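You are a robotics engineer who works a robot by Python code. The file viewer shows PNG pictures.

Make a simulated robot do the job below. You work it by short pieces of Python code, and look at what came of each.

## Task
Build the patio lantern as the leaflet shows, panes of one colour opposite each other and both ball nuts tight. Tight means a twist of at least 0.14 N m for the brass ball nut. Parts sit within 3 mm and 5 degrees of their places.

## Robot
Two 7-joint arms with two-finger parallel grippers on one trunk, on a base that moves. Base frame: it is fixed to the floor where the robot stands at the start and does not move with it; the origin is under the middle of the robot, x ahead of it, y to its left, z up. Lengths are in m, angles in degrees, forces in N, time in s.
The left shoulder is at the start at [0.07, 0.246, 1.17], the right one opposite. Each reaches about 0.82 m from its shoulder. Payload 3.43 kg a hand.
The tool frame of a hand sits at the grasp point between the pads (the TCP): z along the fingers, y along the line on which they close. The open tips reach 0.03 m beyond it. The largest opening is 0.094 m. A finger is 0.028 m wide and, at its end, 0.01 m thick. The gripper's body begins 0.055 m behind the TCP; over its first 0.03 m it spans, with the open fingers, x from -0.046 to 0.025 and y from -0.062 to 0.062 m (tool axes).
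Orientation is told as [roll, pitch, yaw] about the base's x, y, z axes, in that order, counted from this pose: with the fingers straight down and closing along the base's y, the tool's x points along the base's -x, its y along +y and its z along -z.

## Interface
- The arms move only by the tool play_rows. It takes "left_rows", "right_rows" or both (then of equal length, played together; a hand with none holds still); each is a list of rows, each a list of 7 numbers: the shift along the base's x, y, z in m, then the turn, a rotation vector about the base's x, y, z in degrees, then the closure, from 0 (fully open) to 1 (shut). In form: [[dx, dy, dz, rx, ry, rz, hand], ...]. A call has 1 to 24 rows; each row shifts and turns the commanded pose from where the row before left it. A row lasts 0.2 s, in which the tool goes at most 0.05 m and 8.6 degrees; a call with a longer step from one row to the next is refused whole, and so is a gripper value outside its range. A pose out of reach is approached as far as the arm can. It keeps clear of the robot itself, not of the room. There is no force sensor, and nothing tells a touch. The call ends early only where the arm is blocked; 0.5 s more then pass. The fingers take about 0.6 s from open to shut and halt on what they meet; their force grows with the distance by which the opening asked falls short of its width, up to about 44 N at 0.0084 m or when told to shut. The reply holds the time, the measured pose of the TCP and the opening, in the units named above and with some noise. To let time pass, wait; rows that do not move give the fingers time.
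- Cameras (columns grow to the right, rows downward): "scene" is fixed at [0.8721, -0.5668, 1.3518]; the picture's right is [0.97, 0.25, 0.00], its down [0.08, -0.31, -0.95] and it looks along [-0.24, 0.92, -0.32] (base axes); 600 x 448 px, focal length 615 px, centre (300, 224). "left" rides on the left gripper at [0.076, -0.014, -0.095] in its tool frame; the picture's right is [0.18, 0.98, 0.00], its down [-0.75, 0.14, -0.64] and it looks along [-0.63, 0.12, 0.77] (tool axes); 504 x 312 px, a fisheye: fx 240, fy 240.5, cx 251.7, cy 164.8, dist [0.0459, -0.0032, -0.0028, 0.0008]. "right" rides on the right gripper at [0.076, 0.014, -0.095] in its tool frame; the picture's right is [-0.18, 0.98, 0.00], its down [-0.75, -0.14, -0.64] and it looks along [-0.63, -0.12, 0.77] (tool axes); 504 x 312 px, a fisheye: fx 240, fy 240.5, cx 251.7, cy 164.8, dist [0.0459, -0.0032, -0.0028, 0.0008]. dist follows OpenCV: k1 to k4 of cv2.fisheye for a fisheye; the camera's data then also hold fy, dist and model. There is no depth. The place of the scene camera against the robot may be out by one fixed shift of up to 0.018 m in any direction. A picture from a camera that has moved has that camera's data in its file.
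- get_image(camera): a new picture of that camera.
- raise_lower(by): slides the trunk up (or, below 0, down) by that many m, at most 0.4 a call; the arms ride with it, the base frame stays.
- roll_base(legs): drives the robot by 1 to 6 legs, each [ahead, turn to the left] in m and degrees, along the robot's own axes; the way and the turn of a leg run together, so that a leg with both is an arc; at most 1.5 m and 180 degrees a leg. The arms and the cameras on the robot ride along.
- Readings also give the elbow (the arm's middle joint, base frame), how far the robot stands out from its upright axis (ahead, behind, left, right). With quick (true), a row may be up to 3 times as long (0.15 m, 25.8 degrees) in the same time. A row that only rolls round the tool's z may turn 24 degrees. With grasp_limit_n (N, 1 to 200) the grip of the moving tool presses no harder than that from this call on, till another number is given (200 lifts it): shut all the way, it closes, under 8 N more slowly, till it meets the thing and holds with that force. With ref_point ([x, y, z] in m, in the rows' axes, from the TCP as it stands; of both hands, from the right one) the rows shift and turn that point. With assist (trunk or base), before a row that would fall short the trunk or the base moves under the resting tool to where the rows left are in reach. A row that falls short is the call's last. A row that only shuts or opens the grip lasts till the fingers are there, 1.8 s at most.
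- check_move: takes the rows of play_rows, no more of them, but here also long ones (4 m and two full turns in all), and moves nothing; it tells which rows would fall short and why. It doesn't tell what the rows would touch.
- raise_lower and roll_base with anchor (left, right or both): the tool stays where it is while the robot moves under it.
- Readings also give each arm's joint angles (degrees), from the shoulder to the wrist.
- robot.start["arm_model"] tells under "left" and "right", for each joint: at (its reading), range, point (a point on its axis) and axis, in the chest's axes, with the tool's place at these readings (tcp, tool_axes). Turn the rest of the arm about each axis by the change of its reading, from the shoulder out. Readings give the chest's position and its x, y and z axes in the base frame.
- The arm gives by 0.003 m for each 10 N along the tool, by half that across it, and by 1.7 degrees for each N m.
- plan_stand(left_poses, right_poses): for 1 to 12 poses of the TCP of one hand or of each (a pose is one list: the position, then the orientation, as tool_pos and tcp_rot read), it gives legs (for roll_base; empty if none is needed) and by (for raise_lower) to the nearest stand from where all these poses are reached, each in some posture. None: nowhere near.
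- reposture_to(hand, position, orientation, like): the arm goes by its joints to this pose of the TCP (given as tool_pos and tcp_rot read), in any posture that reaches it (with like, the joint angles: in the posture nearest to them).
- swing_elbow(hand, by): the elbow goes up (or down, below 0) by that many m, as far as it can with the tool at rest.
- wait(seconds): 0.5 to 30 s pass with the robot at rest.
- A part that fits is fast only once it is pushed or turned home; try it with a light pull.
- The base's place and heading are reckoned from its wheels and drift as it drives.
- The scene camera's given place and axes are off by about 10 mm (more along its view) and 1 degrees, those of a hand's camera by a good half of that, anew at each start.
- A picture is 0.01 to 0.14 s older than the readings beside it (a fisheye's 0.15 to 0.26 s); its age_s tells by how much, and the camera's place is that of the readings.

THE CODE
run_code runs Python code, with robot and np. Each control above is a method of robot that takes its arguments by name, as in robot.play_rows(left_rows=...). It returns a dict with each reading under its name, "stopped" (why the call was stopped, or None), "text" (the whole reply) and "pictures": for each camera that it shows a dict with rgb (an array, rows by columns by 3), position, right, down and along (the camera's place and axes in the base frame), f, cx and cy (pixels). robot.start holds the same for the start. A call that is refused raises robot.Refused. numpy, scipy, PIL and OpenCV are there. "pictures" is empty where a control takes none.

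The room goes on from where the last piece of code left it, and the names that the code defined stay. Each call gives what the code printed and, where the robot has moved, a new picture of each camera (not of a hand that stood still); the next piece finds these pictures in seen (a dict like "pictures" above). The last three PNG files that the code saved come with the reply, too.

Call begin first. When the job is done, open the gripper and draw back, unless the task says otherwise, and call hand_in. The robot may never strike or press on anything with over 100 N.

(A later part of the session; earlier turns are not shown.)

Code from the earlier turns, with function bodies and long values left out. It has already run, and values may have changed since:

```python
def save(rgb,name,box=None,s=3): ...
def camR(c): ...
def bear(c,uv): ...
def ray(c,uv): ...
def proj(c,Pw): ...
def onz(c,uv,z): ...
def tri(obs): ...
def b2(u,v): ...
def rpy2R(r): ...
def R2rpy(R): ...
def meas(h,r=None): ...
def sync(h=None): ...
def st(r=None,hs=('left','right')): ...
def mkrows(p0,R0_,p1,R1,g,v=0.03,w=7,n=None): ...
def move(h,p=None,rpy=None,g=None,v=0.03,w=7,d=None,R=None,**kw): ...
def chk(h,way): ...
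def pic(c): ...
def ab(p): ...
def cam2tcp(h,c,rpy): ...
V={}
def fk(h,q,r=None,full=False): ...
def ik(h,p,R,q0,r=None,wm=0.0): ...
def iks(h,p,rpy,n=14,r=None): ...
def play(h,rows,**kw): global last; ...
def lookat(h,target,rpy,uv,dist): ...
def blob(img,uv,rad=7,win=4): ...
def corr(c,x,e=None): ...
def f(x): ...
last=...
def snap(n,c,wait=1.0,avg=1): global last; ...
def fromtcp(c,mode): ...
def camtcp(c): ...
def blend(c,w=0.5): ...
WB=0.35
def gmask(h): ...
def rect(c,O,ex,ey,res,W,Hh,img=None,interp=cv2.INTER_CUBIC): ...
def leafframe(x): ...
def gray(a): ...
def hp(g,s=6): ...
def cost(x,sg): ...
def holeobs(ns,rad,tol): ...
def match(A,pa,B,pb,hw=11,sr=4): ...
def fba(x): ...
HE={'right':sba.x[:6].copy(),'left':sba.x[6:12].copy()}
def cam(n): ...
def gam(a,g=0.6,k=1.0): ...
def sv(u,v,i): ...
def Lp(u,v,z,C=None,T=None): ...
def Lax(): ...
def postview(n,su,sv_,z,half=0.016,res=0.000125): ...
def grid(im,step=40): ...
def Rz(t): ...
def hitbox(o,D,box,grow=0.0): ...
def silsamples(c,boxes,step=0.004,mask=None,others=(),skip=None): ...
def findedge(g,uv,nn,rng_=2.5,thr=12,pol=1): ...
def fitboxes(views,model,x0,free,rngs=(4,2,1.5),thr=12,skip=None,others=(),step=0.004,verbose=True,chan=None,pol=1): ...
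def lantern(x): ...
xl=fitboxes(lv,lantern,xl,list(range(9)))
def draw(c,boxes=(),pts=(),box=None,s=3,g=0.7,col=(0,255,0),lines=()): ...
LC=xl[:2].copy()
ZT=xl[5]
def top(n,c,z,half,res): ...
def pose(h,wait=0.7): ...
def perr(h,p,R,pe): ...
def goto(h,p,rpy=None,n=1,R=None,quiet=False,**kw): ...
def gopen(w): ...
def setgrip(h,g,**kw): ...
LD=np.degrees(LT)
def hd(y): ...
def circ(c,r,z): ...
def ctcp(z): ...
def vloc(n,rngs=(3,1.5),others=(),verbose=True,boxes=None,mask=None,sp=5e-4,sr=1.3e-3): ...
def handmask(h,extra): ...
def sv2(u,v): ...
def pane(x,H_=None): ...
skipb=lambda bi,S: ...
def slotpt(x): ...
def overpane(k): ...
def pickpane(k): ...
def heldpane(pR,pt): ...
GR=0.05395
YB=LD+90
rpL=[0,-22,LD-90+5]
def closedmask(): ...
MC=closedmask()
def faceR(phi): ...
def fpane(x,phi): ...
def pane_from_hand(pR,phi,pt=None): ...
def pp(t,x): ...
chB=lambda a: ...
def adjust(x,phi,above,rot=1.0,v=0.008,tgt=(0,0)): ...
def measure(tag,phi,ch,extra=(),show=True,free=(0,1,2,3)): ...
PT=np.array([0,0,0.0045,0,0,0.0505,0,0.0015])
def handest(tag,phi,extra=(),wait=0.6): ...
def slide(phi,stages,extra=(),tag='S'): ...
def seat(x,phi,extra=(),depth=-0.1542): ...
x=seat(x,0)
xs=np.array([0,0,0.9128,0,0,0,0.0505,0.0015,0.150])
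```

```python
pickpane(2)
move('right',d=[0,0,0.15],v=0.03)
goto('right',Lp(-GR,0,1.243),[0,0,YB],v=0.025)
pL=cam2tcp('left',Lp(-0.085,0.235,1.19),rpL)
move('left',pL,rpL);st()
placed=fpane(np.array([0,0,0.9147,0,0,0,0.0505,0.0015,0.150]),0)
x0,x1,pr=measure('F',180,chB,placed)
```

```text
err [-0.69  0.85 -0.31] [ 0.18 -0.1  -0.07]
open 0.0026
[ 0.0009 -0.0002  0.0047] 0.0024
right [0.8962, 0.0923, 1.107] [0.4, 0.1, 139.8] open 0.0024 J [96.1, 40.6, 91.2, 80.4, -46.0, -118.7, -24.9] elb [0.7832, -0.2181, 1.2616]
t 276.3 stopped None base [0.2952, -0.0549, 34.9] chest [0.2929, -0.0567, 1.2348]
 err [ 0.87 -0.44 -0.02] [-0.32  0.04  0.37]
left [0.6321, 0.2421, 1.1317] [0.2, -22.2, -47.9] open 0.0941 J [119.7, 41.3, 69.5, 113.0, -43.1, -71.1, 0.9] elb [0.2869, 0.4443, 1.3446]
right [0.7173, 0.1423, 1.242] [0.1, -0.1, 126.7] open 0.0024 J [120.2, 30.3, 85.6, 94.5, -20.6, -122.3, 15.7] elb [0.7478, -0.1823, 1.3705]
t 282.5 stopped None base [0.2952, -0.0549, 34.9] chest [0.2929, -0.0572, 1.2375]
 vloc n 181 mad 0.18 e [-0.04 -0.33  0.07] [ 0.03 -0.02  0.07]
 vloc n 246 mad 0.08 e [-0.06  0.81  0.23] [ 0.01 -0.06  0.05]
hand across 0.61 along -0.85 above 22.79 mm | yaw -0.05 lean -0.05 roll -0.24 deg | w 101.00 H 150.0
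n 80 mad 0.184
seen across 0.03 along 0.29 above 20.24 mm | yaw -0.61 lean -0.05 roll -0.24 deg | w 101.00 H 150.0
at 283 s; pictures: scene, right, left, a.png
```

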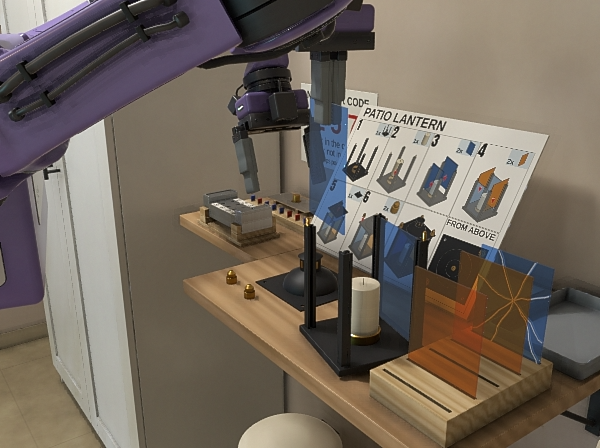

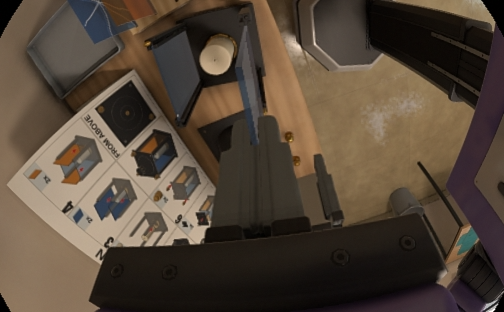

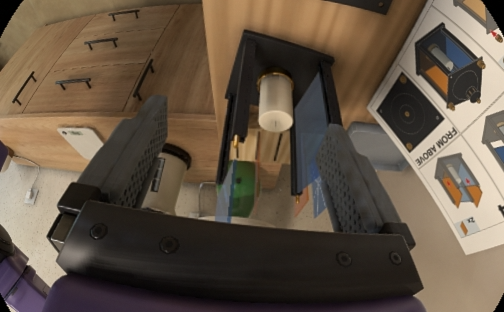

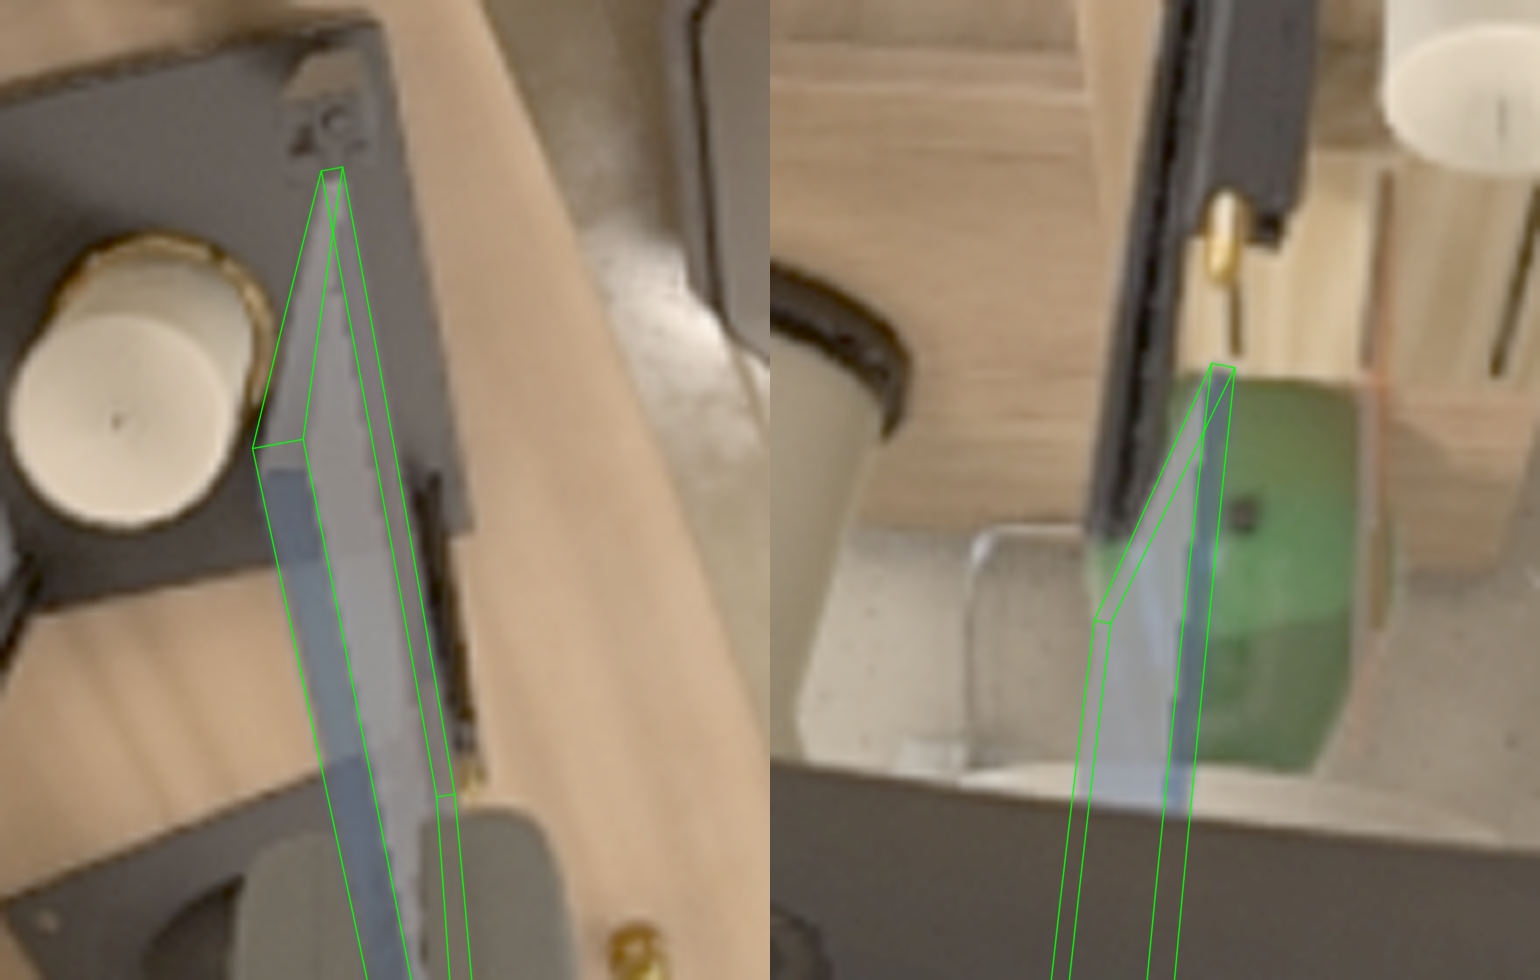

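```python
def inhand(n,ch,free=(0,1,4,6),thr=6):
    c=corr(blend(V[n],WB),HE['right']);c['mask']=MC;pR=blend(V[n],WB)['tcpb']
    x=fitboxes([c],lambda x:heldpane(pR,x),PT,list(free),rngs=(3,2,1.5),thr=thr,chan=ch,step=0.0015)
    print(n,'dx %.2f dy %.2f dz %.2f lean %.2f roll %.2f'%(*(x[:3]*1e3),*np.degrees(x[[4,6]])));return x
for n in('h0','A2r','h2','Fr'): inhand(n,chB)
def tile(n,box=(222,10,272,130),s=8,pt=None,g=0.7):
    return draw(corr(blend(V[n],WB),HE['right']),heldpane(blend(V[n],WB)['tcpb'],PT if pt is None else pt),box=box,s=s,g=g)
save(np.hstack([tile(n) for n in('h0','A2r','h2','Fr')]),'a.png',None,1)
save(draw(cam('Fl'),fpane(x0,180)+lantern(xl),box=(200,110,270,230),s=8),'b.png',None,1)
```

```text
n 184 mad 0.059
h0 dx 0.20 dy 0.64 dz 4.50 lean -0.51 roll 1.39
n 101 mad 0.116
A2r dx -0.19 dy 0.60 dz 4.50 lean 0.02 roll 0.64
n 184 mad 0.041
h2 dx 0.02 dy 0.66 dz 4.50 lean -0.24 roll 0.80
n 38 mad 0.056
Fr dx 1.38 dy 0.64 dz 4.50 lean 0.14 roll 1.07
at 283 s; pictures: a.png, b.png
```

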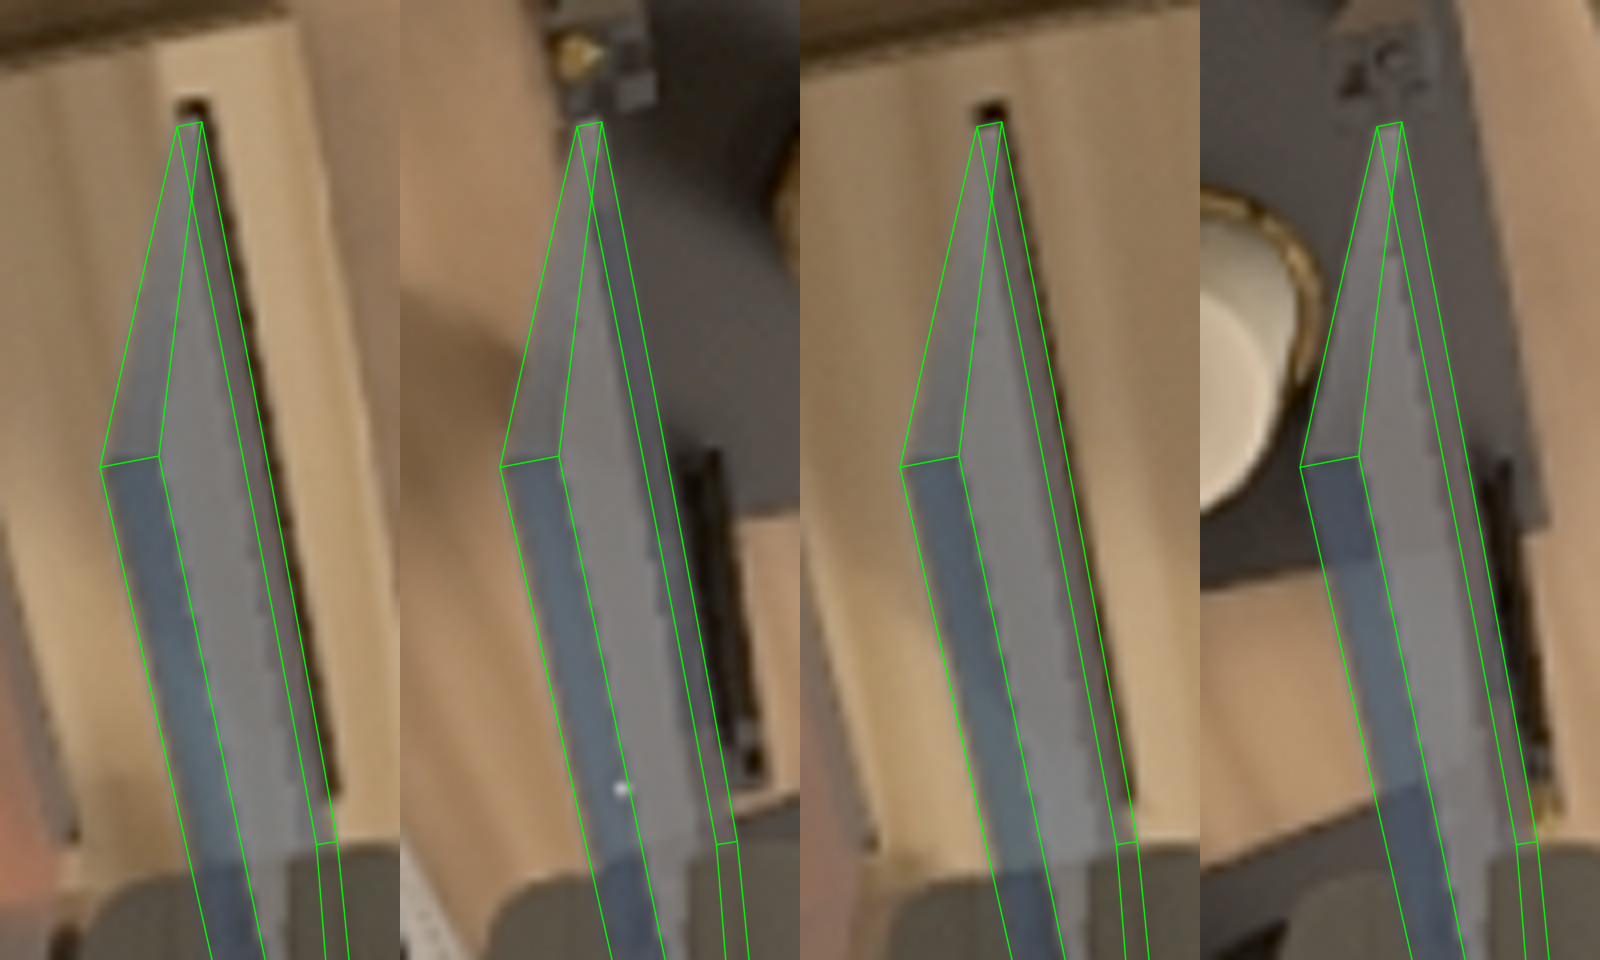

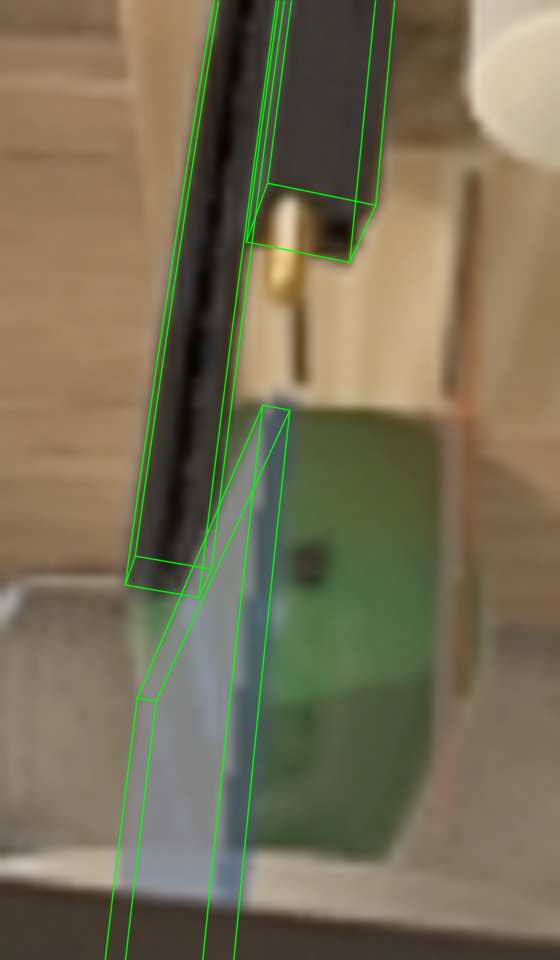

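```python
def groovelines(phi,z=None):
    F=faceR(phi);C=np.array([LC[0],LC[1],0]);z=ZT if z is None else z;L=[]
    for s in(-1,1):
        L.append(np.array([C+F@np.array([a,s*b,z]) for a,b in[(GR-0.0021,0.0472),(GR-0.0021,0.0517),(GR+0.0021,0.0517),(GR+0.0021,0.0472)]]))
    return L
def zoomends(tag,phi,x,g=0.55,hw=22,s=11):
    ims=[]
    for c in(cam(tag+'r'),cam(tag+'l')):
        cc,Q,hs=fpane(x,phi)[0];E2=np.array([cc+Q@(hs*[0,k,-1]) for k in(-1,1)]);e=E2[np.linalg.norm(E2-c['position'],axis=1).argmin()]
        m=proj(c,e);x_,y_=int(np.clip(m[0]-hw,0,504-2*hw)),int(np.clip(m[1]-hw,0,312-2*hw));bx=(x_,y_,x_+2*hw,y_+2*hw)
        ims.append(np.vstack([draw(c,box=bx,s=s,g=g),draw(c,fpane(x,phi),lines=groovelines(phi),box=bx,s=s,g=g)]))
    save(np.hstack(ims),'b.png',None,1)
x=x0.copy();x[0]=0.00035;x[1]=-0.0006
adjust(x,180,0.003,rot=0.7)
x0,x1,pr=measure('G',180,chB,placed,show=False,free=(0,3))
zoomends('G',180,x0)
```

```text
vloc n 180 mad 0.16 e [ 0.01 -0.19  0.13] [ 0.19 -0.06  0.2 ]
 vloc n 235 mad 0.07 e [-0.05  0.42  0.29] [ 0.03 -0.03  0.04]
hand across 1.00 along -0.16 above 2.33 mm | yaw -0.00 lean 0.01 roll -0.36 deg | w 101.00 H 150.0
n 66 mad 0.141
seen across 0.20 along -0.16 above 2.33 mm | yaw -0.33 lean 0.01 roll -0.36 deg | w 101.00 H 150.0
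at 285 s; pictures: scene, right, b.png
```

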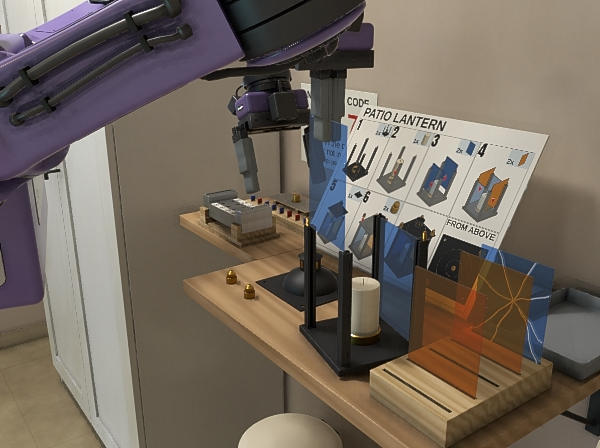

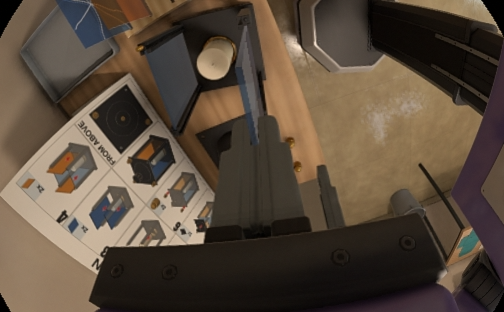

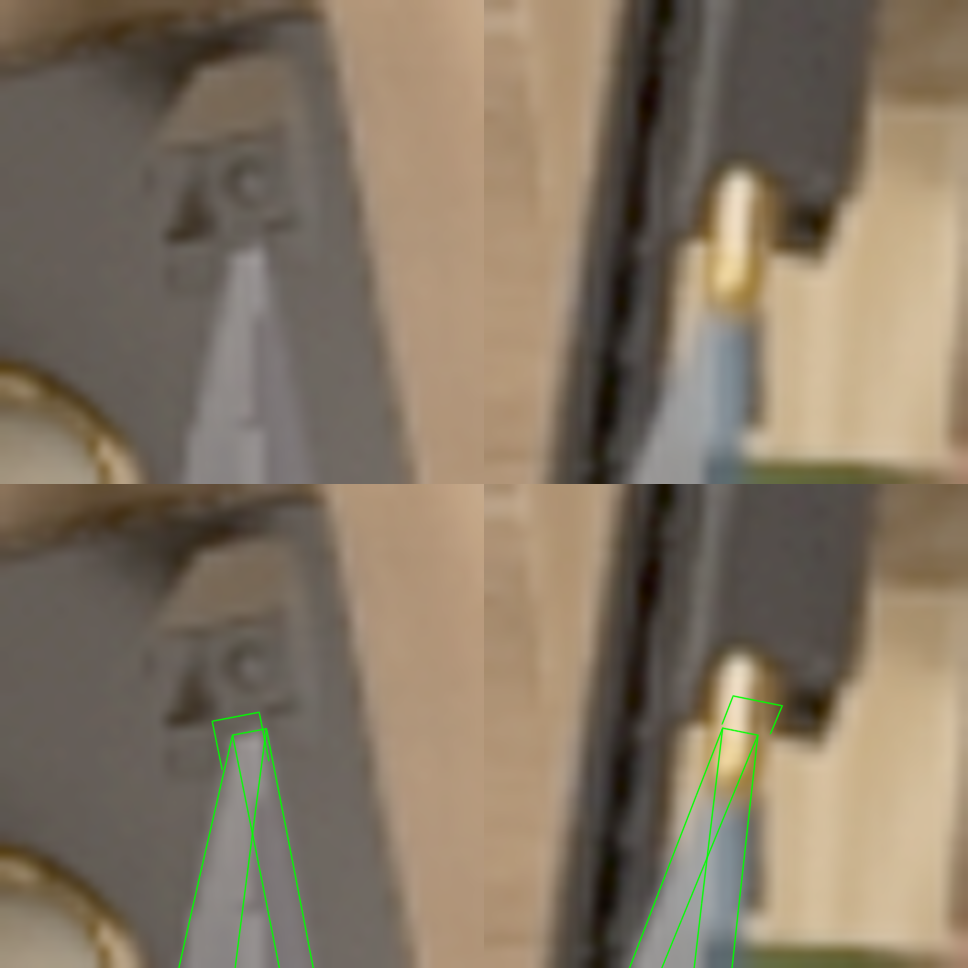

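```python
x=x0.copy();x[0]=0.00085;x[3]=0;x[4]=0;x[5]=np.radians(-0.2)
adjust(x,180,0.002)
x0,x1,pr=measure('G',180,chB,placed,show=False,free=(0,3))
zoomends('G',180,x0)
```

```text
vloc n 182 mad 0.18 e [-0.04 -0.8   0.17] [ 0.21 -0.02  0.27]
 vloc n 238 mad 0.08 e [-0.11  0.42  0.34] [ 0.03 -0.02  0.04]
hand across -0.89 along 0.48 above 1.60 mm | yaw 0.05 lean 0.11 roll 0.10 deg | w 101.00 H 150.0
n 82 mad 0.201
seen across -1.18 along 0.48 above 1.60 mm | yaw -0.54 lean 0.11 roll 0.10 deg | w 101.00 H 150.0
at 287 s; pictures: scene, b.png
```

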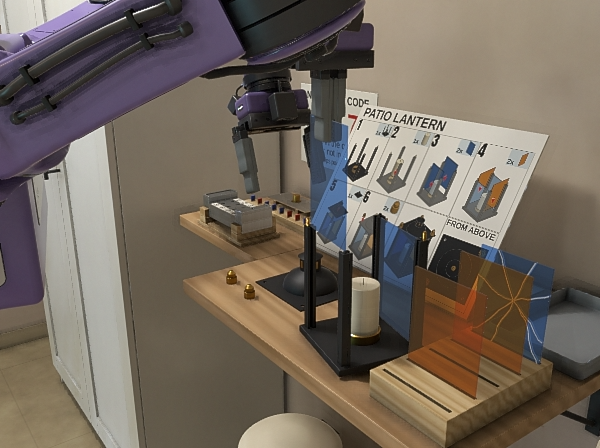

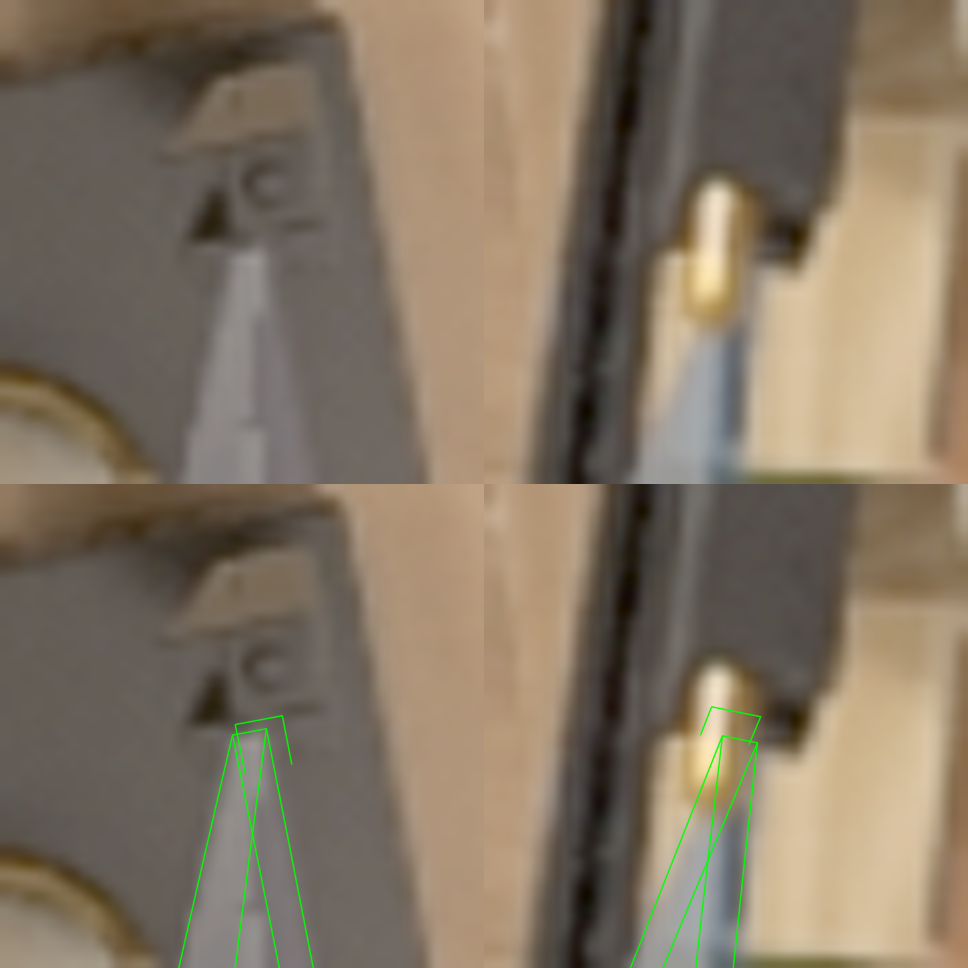

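```python
def centre(phi,extra,x,above=0.002,tol=(0.0003,0.0006),it=6,bias=0.0):
    for i in range(it):
        if abs(x[0]-bias)<tol[0] and abs(x[1])<tol[1]: break
        y=x.copy();y[0]=(x[0]-bias)*0.6;y[1]=x[1]*0.6 if abs(x[1])>0.0003 else 0;y[2]=ZT+above
        adjust(y,phi,above,rot=0)
        x=handest('I',phi,extra,0.8)
    return x
x=centre(180,placed,x0)
x0,x1,pr=measure('G',180,chB,placed,show=False,free=(0,3))
zoomends('G',180,x0)
```

```text
vloc n 181 mad 0.17 e [-0.02 -0.68  0.15] [ 0.18 -0.03  0.25]
I across -0.91 along 0.37 above 1.50 mm | yaw 0.04 lean 0.09 roll 0.13 deg | w 101.00 H 150.0
 vloc n 182 mad 0.19 e [-0.16 -1.41  0.13] [ 0.23 -0.01  0.22]
I across -0.06 along 0.48 above 1.51 mm | yaw 0.06 lean 0.22 roll 0.06 deg | w 101.00 H 150.0
 vloc n 181 mad 0.18 e [-0.15 -0.76  0.23] [ 0.14 -0.01  0.24]
 vloc n 237 mad 0.07 e [-0.08  0.33  0.35] [ 0.03 -0.02  0.04]
hand across -0.20 along 0.29 above 1.48 mm | yaw 0.07 lean 0.17 roll 0.14 deg | w 101.00 H 150.0
n 78 mad 0.161
seen across -0.63 along 0.29 above 1.48 mm | yaw -0.58 lean 0.17 roll 0.14 deg | w 101.00 H 150.0
at 290 s; pictures: scene, b.png
```

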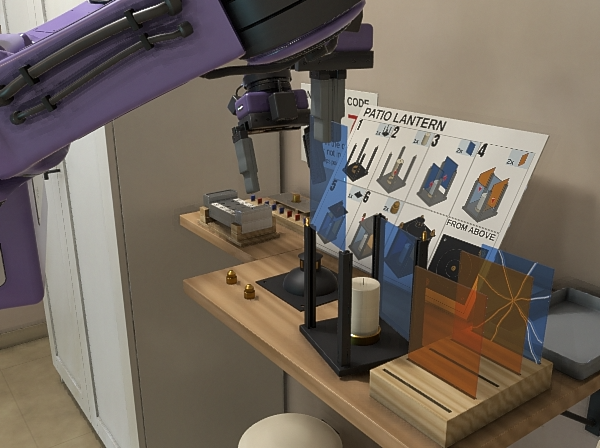

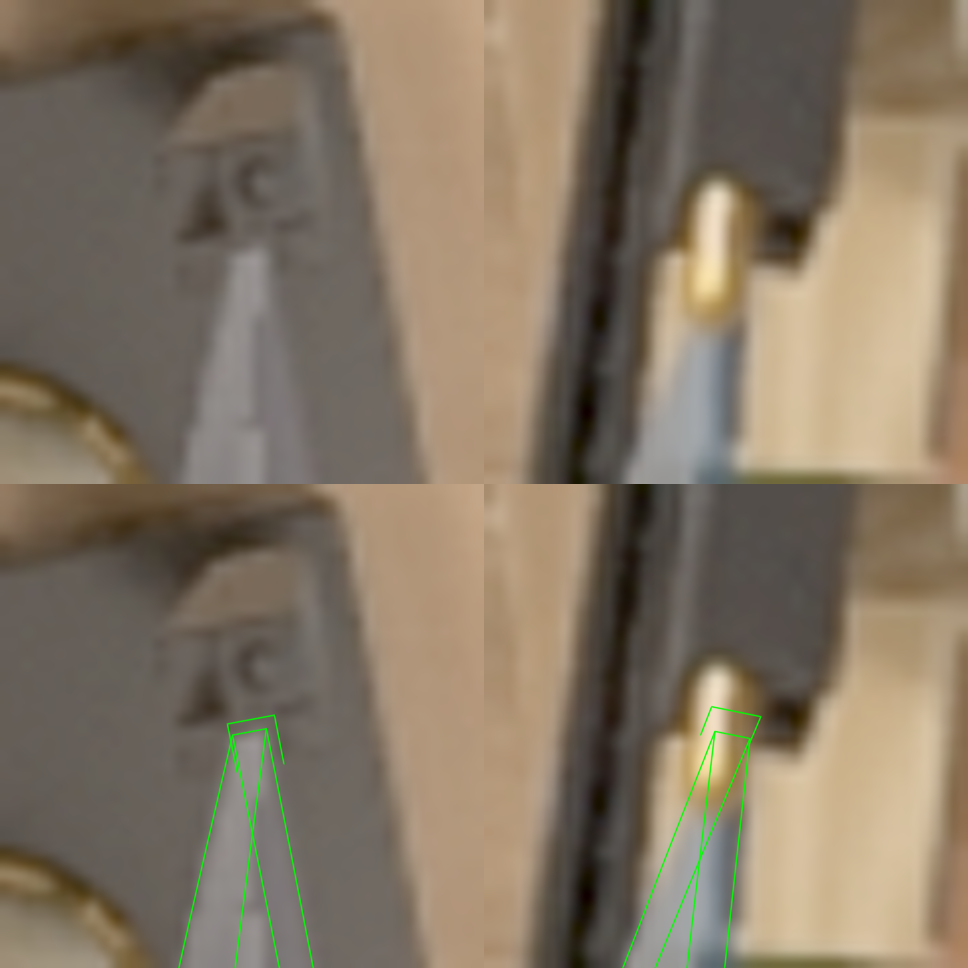

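```python
move('right',d=[0,0,-0.006],v=0.0012)
x0,x1,pr=measure('G2',180,chB,placed,show=False,free=(0,3))
zoomends('G2',180,x0)
save(np.hstack([tile(n) for n in('Gr','G2r')]),'a.png',None,1)
```

```text
vloc n 183 mad 0.2 e [-0.12 -0.89  0.27] [ 0.27 -0.02  0.12]
 vloc n 237 mad 0.08 e [-0.07  0.3   0.29] [ 0.03 -0.02  0.04]
hand across 0.12 along 0.48 above -3.56 mm | yaw -0.05 lean 0.23 roll 0.12 deg | w 101.00 H 150.0
n 75 mad 0.223
seen across -0.46 along 0.48 above -3.56 mm | yaw -0.78 lean 0.23 roll 0.12 deg | w 101.00 H 150.0
at 292 s; pictures: scene, right, b.png, a.png
```

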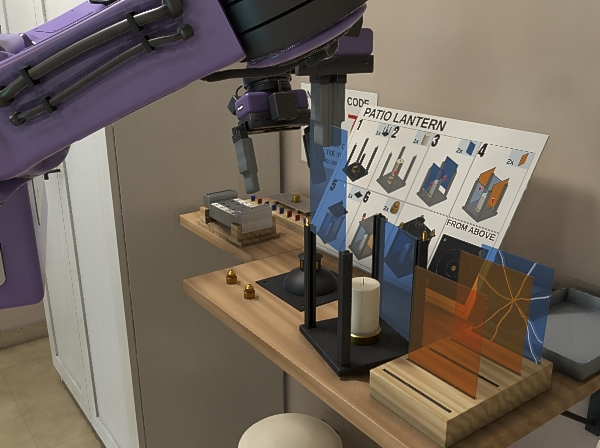

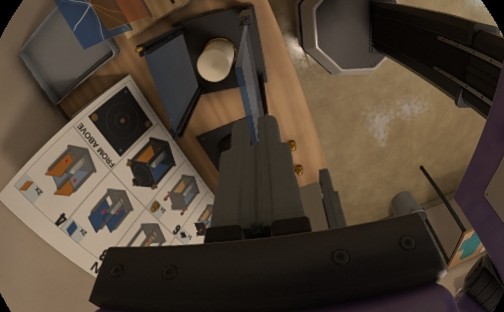

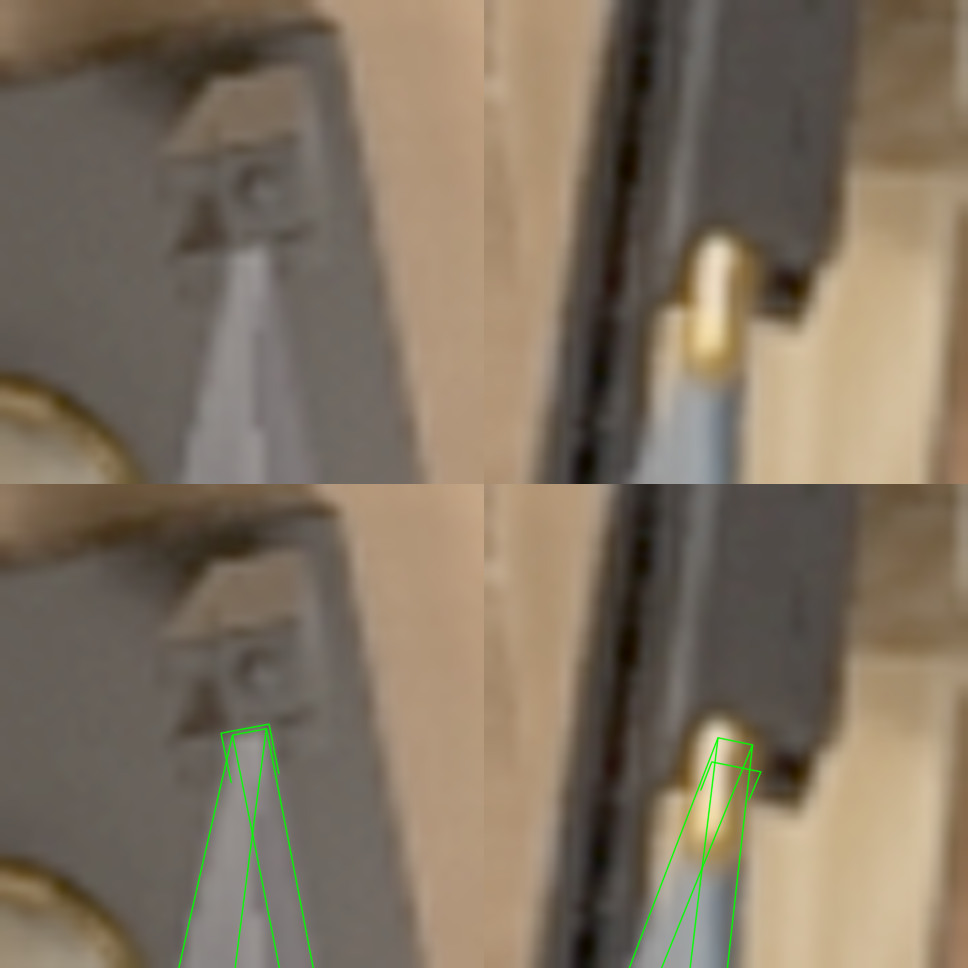

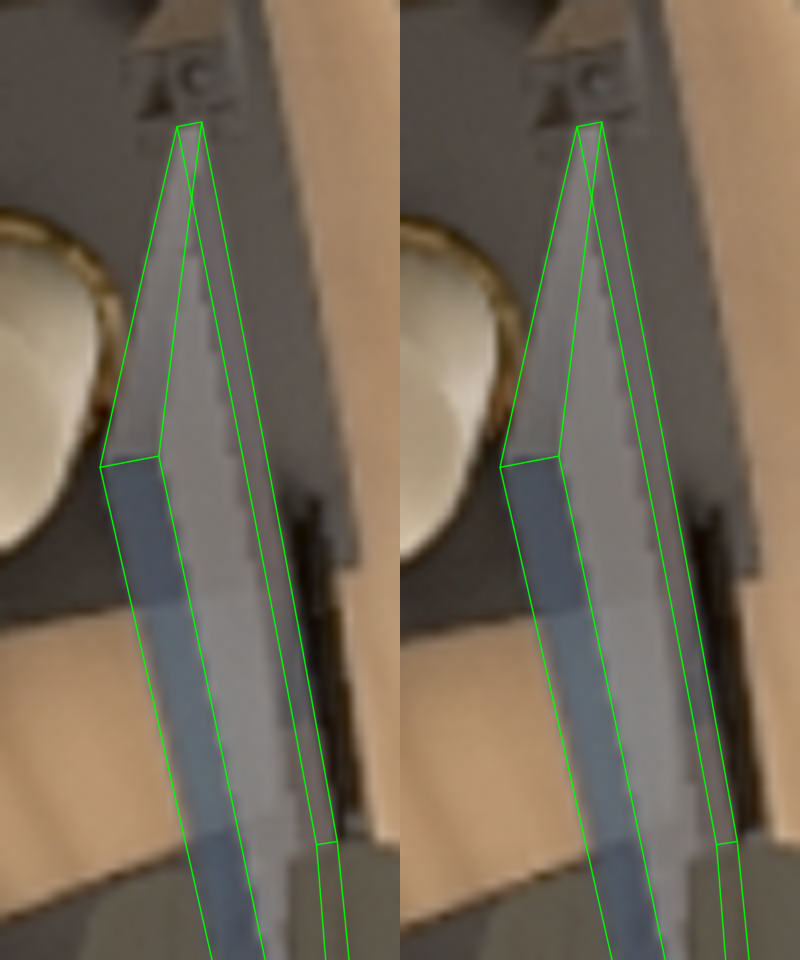

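```python
def slide(phi,stages,extra=(),tag='S'):
    for i,ab_ in enumerate(stages):
        x=handest(tag+str(i),phi,extra)
        if max(abs(x[0]),abs(x[1]))>0.0025 or (i and abs(x[2]-ZT-stages[i-1])>0.003): raise RuntimeError('off')
        x[:2]*=0.7
        adjust(x,phi,ab_,rot=0.6,v=0.008)
    return handest(tag+'e',phi,extra)
move('right',d=[0,0,-0.008],v=0.002)
move('left',d=Lax()[1]*0.035+[0,0,0.01])
x=slide(180,[-0.035,-0.075,-0.115,-0.146],placed)
c=snap('Dl','left',0);vloc('Dl')
save(np.hstack([draw(cam('Se'),fpane(x,180),box=(170,0,350,250),s=4),draw(cam('Dl'),fpane(x,180),box=(170,0,350,250),s=4)]),'a.png',None,1)
```

```text
vloc n 174 mad 0.23 e [-2.46 -0.14  2.39] [ 0.11 -0.56  0.02]
S0 across 0.71 along 0.36 above -10.09 mm | yaw -0.21 lean 0.51 roll 0.60 deg | w 101.00 H 150.0
 vloc n 175 mad 0.2 e [-0.08 -0.07  0.23] [ 0.15 -0.1   0.26]
S1 across -0.17 along 0.40 above -36.42 mm | yaw 0.10 lean -0.22 roll -0.09 deg | w 101.00 H 150.0
 vloc n 147 mad 0.15 e [ 0.06 -0.07  0.27] [ 0.12 -0.06  0.27]
S2 across -0.08 along 0.08 above -75.30 mm | yaw 0.07 lean -0.17 roll -0.21 deg | w 101.00 H 150.0
 vloc n 145 mad 0.14 e [ 0.09 -0.08 -0.06] [ 0.02 -0.08  0.05]
S3 across 0.11 along -0.23 above -114.41 mm | yaw -0.07 lean -0.23 roll 0.06 deg | w 101.00 H 150.0
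 vloc n 118 mad 0.11 e [ 0.32  0.14 -0.17] [ 0.09 -0.01  0.06]
Se across -0.18 along -0.36 above -145.88 mm | yaw -0.06 lean -0.15 roll 0.06 deg | w 101.00 H 150.0
 vloc n 245 mad 0.09 e [ 0.01 -0.26  0.44] [-0.04 -0.02  0.04]
at 303 s; pictures: scene, right, left, a.png
```

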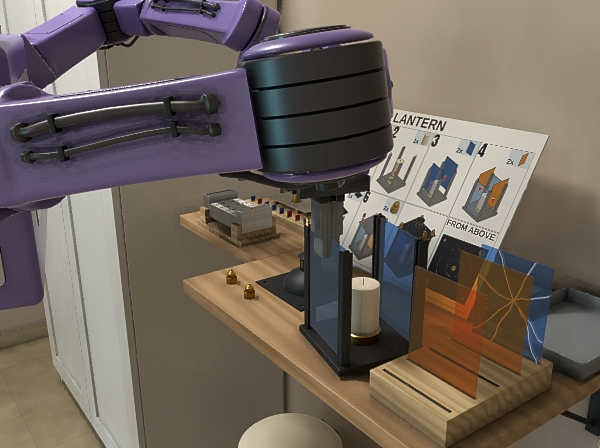

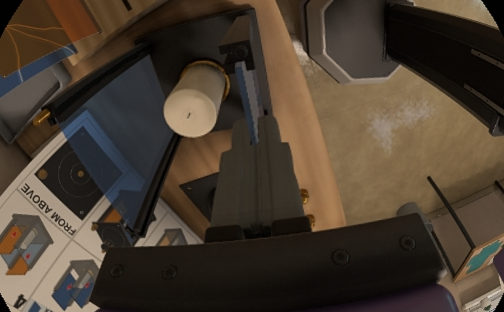

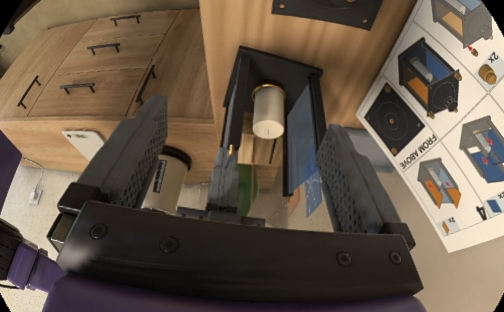

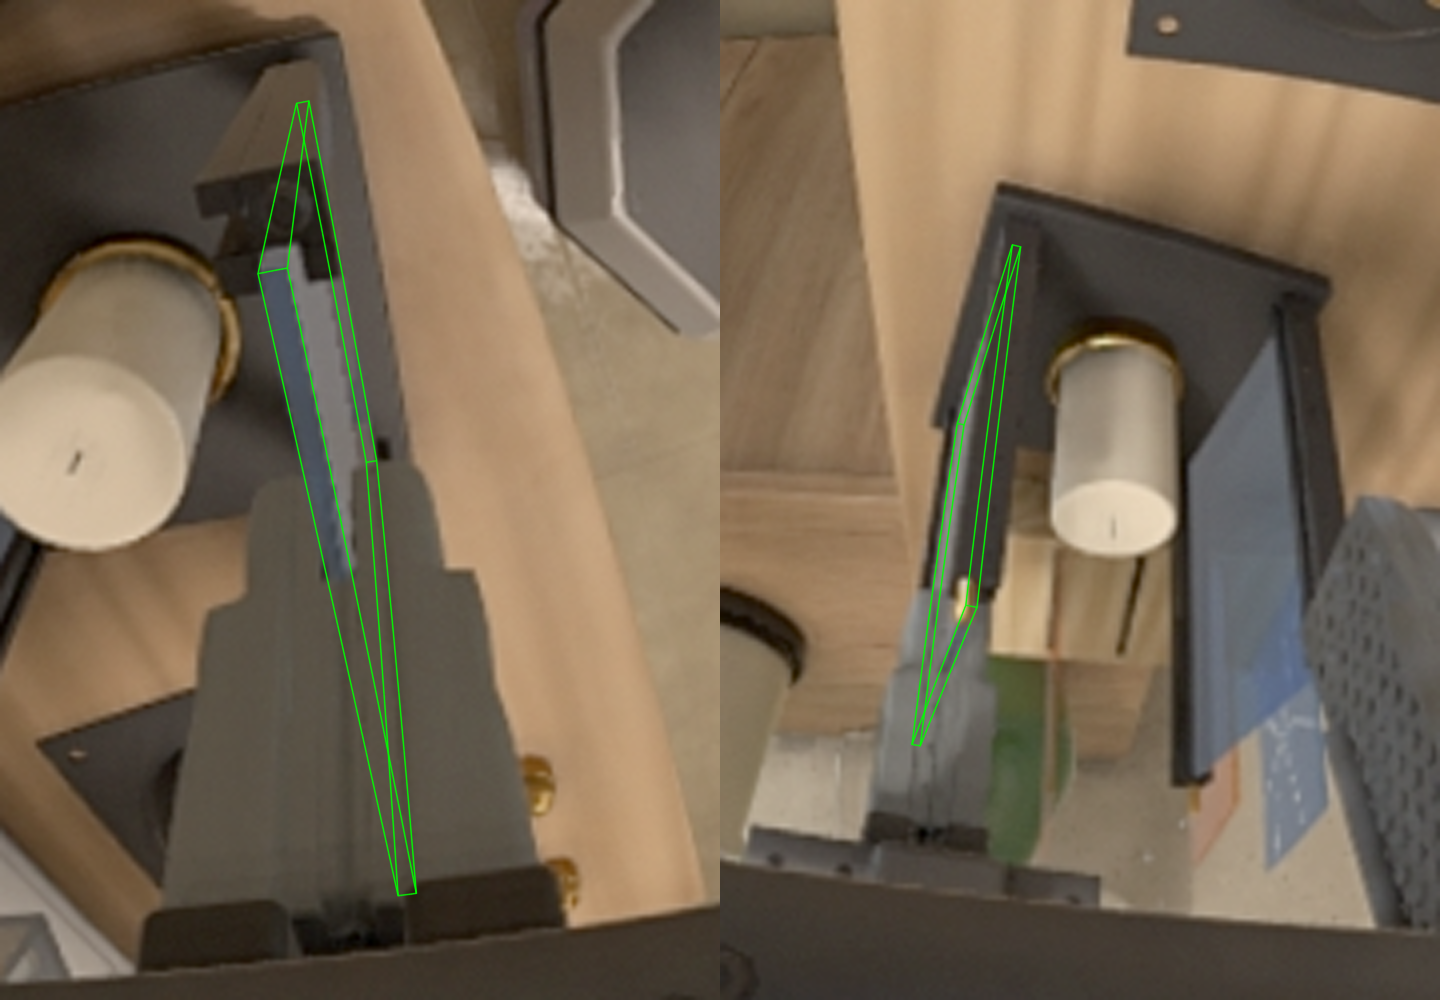

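```python
x=seat(x,180,placed,-0.1528)
placed=placed+fpane(np.array([0,0,0.9147,0,0,0,0.0505,0.0015,0.150]),180)
c=snap('E','right');vloc('E',mask=MC,others=placed);c=snap('El','left',0);vloc('El',others=placed)
save(np.hstack([draw(cam('E'),placed,box=(120,0,300,250),s=4),draw(cam('El'),placed,box=(170,0,350,250),s=4)]),'b.png',None,1)
overpane(1)
```

```text
vloc n 113 mad 0.1 e [-0.81  1.11 -0.13] [0.01 0.03 0.07]
Sf across -0.09 along -0.36 above -150.92 mm | yaw -0.10 lean -0.14 roll 0.02 deg | w 101.00 H 150.0
open 0.0208
 vloc n 166 mad 0.16 e [-0.39  0.25  0.19] [ 0.14 -0.01  0.22]
 vloc n 238 mad 0.08 e [0.36 0.09 0.25] [-0.03 -0.01  0.  ]
 err [-0.25 -0.01 -0.07] [-0.04  0.11 -0.42]
right [0.8698, 0.0616, 1.0996] [0.2, 0.0, 140.1] open 0.0236 J [97.0, 48.7, 89.2, 93.0, -46.5, -115.8, -22.3] elb [0.7795, -0.2622, 1.2644]
t 313.1 stopped None base [0.2952, -0.0549, 34.9] chest [0.2942, -0.0566, 1.2372]
off [0.0001 0.0003 0.0414] [  0.1342  -0.0077 140.0872]
at 313 s; pictures: scene, right, b.png, a.png
```

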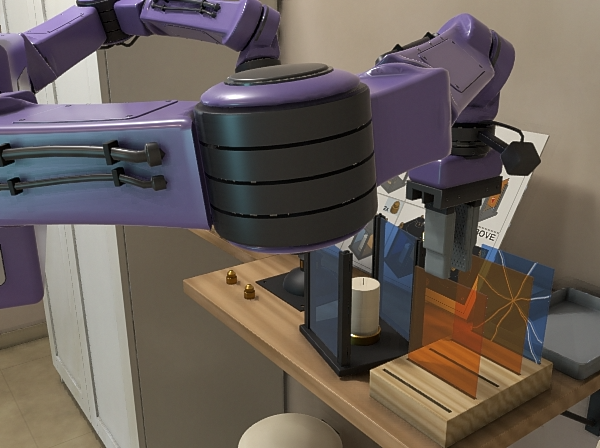

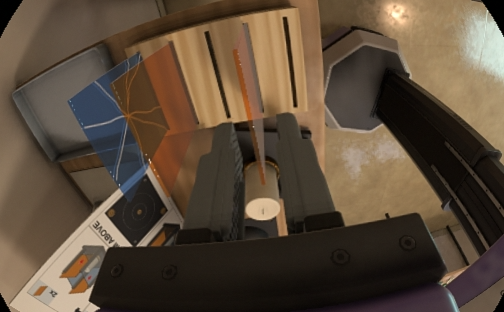

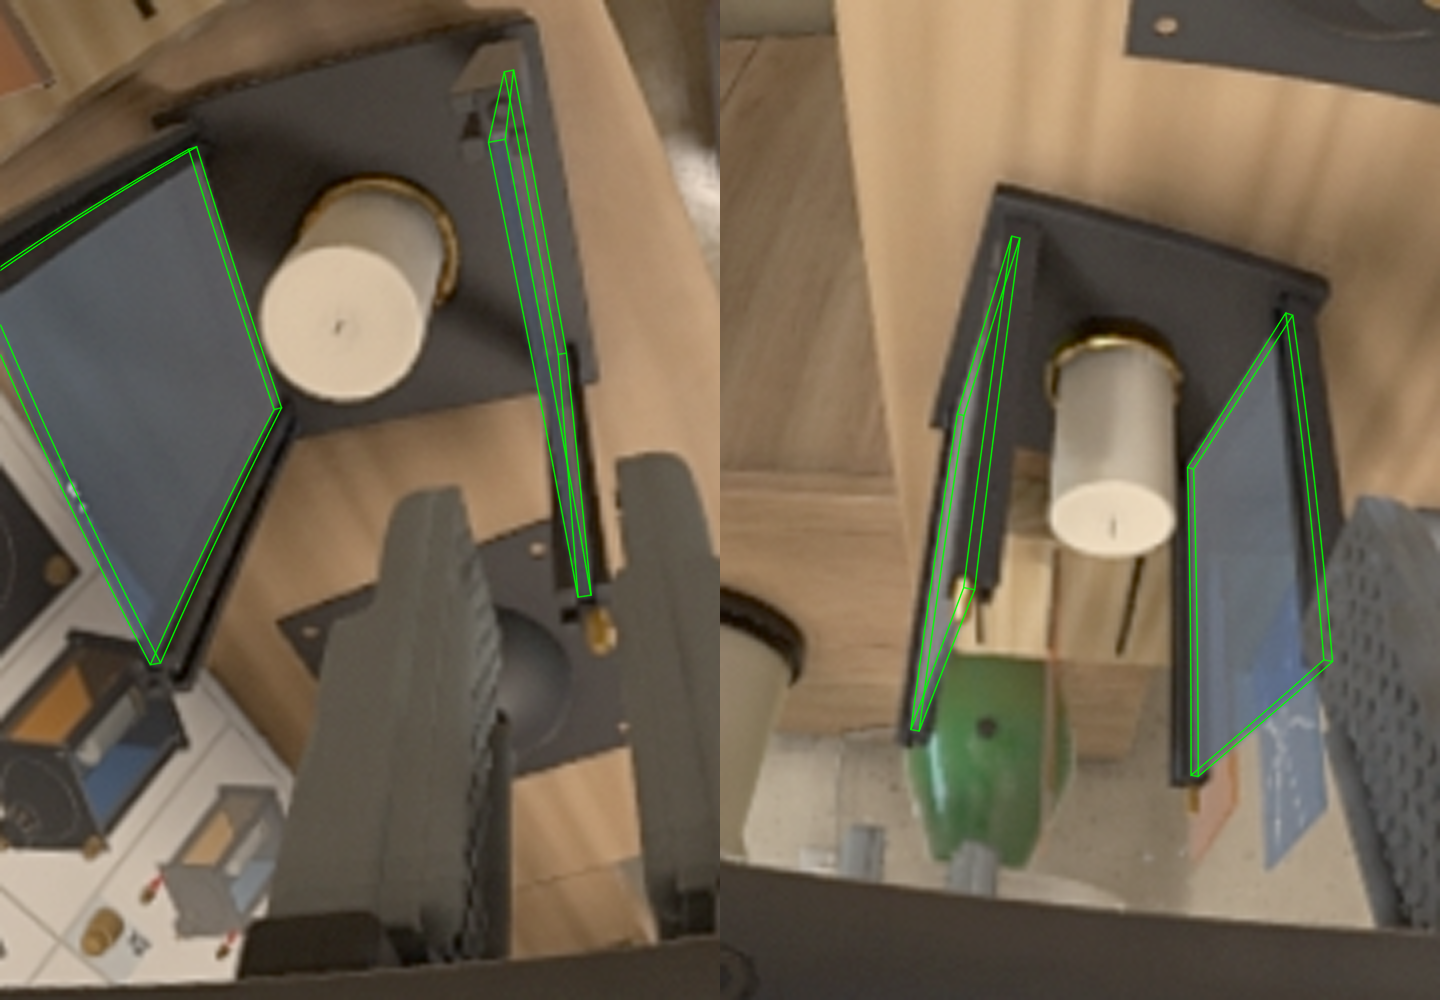

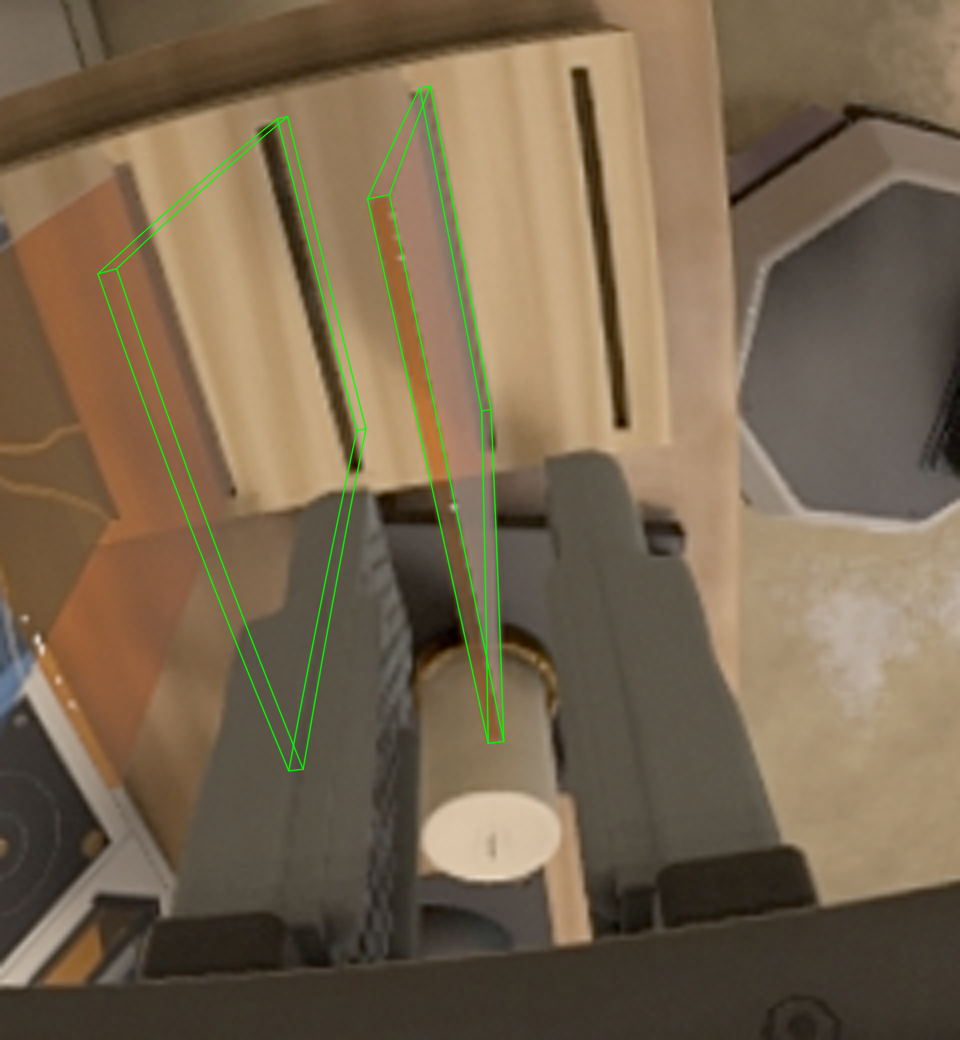

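```python
pickpane(1)
move('left',cam2tcp('left',Lp(-0.04,0.29,1.19),rpL),rpL)
move('right',d=[0,0,0.15],v=0.03)
move('right',Lp(0,-0.05,1.255),[0,0,80],v=0.025)
goto('right',Lp(0,GR,1.243),[0,0,LD],v=0.025);st()
chO=lambda a:a[...,2].astype(float)*1.6-a[...,0]
x0,x1,pr=measure('J',90,chO,placed,show=False)
save(np.hstack([tile(n) for n in('h0','h1','Jr')]),'a.png',None,1)
save(draw(cam('Jl'),fpane(x0,90)+lantern(xl),box=(150,60,350,230),s=6),'b.png',None,1)
```

```text
err [-0.85  0.5   0.74] [-0.06  0.16  0.06]
open 0.0025
[-0.0004 -0.0004  0.0049] 0.0025
right [0.871, 0.0602, 1.1053] [-0.2, 0.2, 140.1] open 0.0025 J [98.0, 48.9, 88.7, 93.1, -46.3, -115.7, -22.5] elb [0.7787, -0.2624, 1.2656]
t 321.4 stopped None base [0.2952, -0.0549, 34.9] chest [0.2943, -0.0566, 1.2371]
 err [-0.12  0.94 -1.33] [-0.17 -0.15  0.17]
left [0.636, 0.3136, 1.1312] [0.2, -22.2, -48.2] open 0.0941 J [116.7, 46.9, 70.0, 106.1, -39.9, -77.6, -8.5] elb [0.2663, 0.457, 1.3243]
right [0.7284, 0.2172, 1.2441] [-0.2, 0.0, 37.1] open 0.0025 J [133.5, 10.4, 61.7, 74.1, -10.6, -106.4, 83.3] elb [0.6881, -0.1169, 1.4256]
t 329.2 stopped None base [0.2952, -0.0549, 34.9] chest [0.2929, -0.0572, 1.2368]
 vloc n 241 mad 0.08 e [-0.2   0.    0.11] [-0.01  0.06 -0.01]
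 vloc n 188 mad 0.07 e [-0.06 -0.05  0.23] [-0.04 -0.01  0.08]
hand across -0.28 along -0.52 above 22.68 mm | yaw 0.20 lean 0.25 roll 0.01 deg | w 101.00 H 150.0
n 71 mad 0.095
seen across 0.87 along -2.42 above 22.23 mm | yaw -0.11 lean 0.25 roll 0.01 deg | w 101.00 H 150.0
at 330 s; pictures: scene, right, left, a.png, b.png
```

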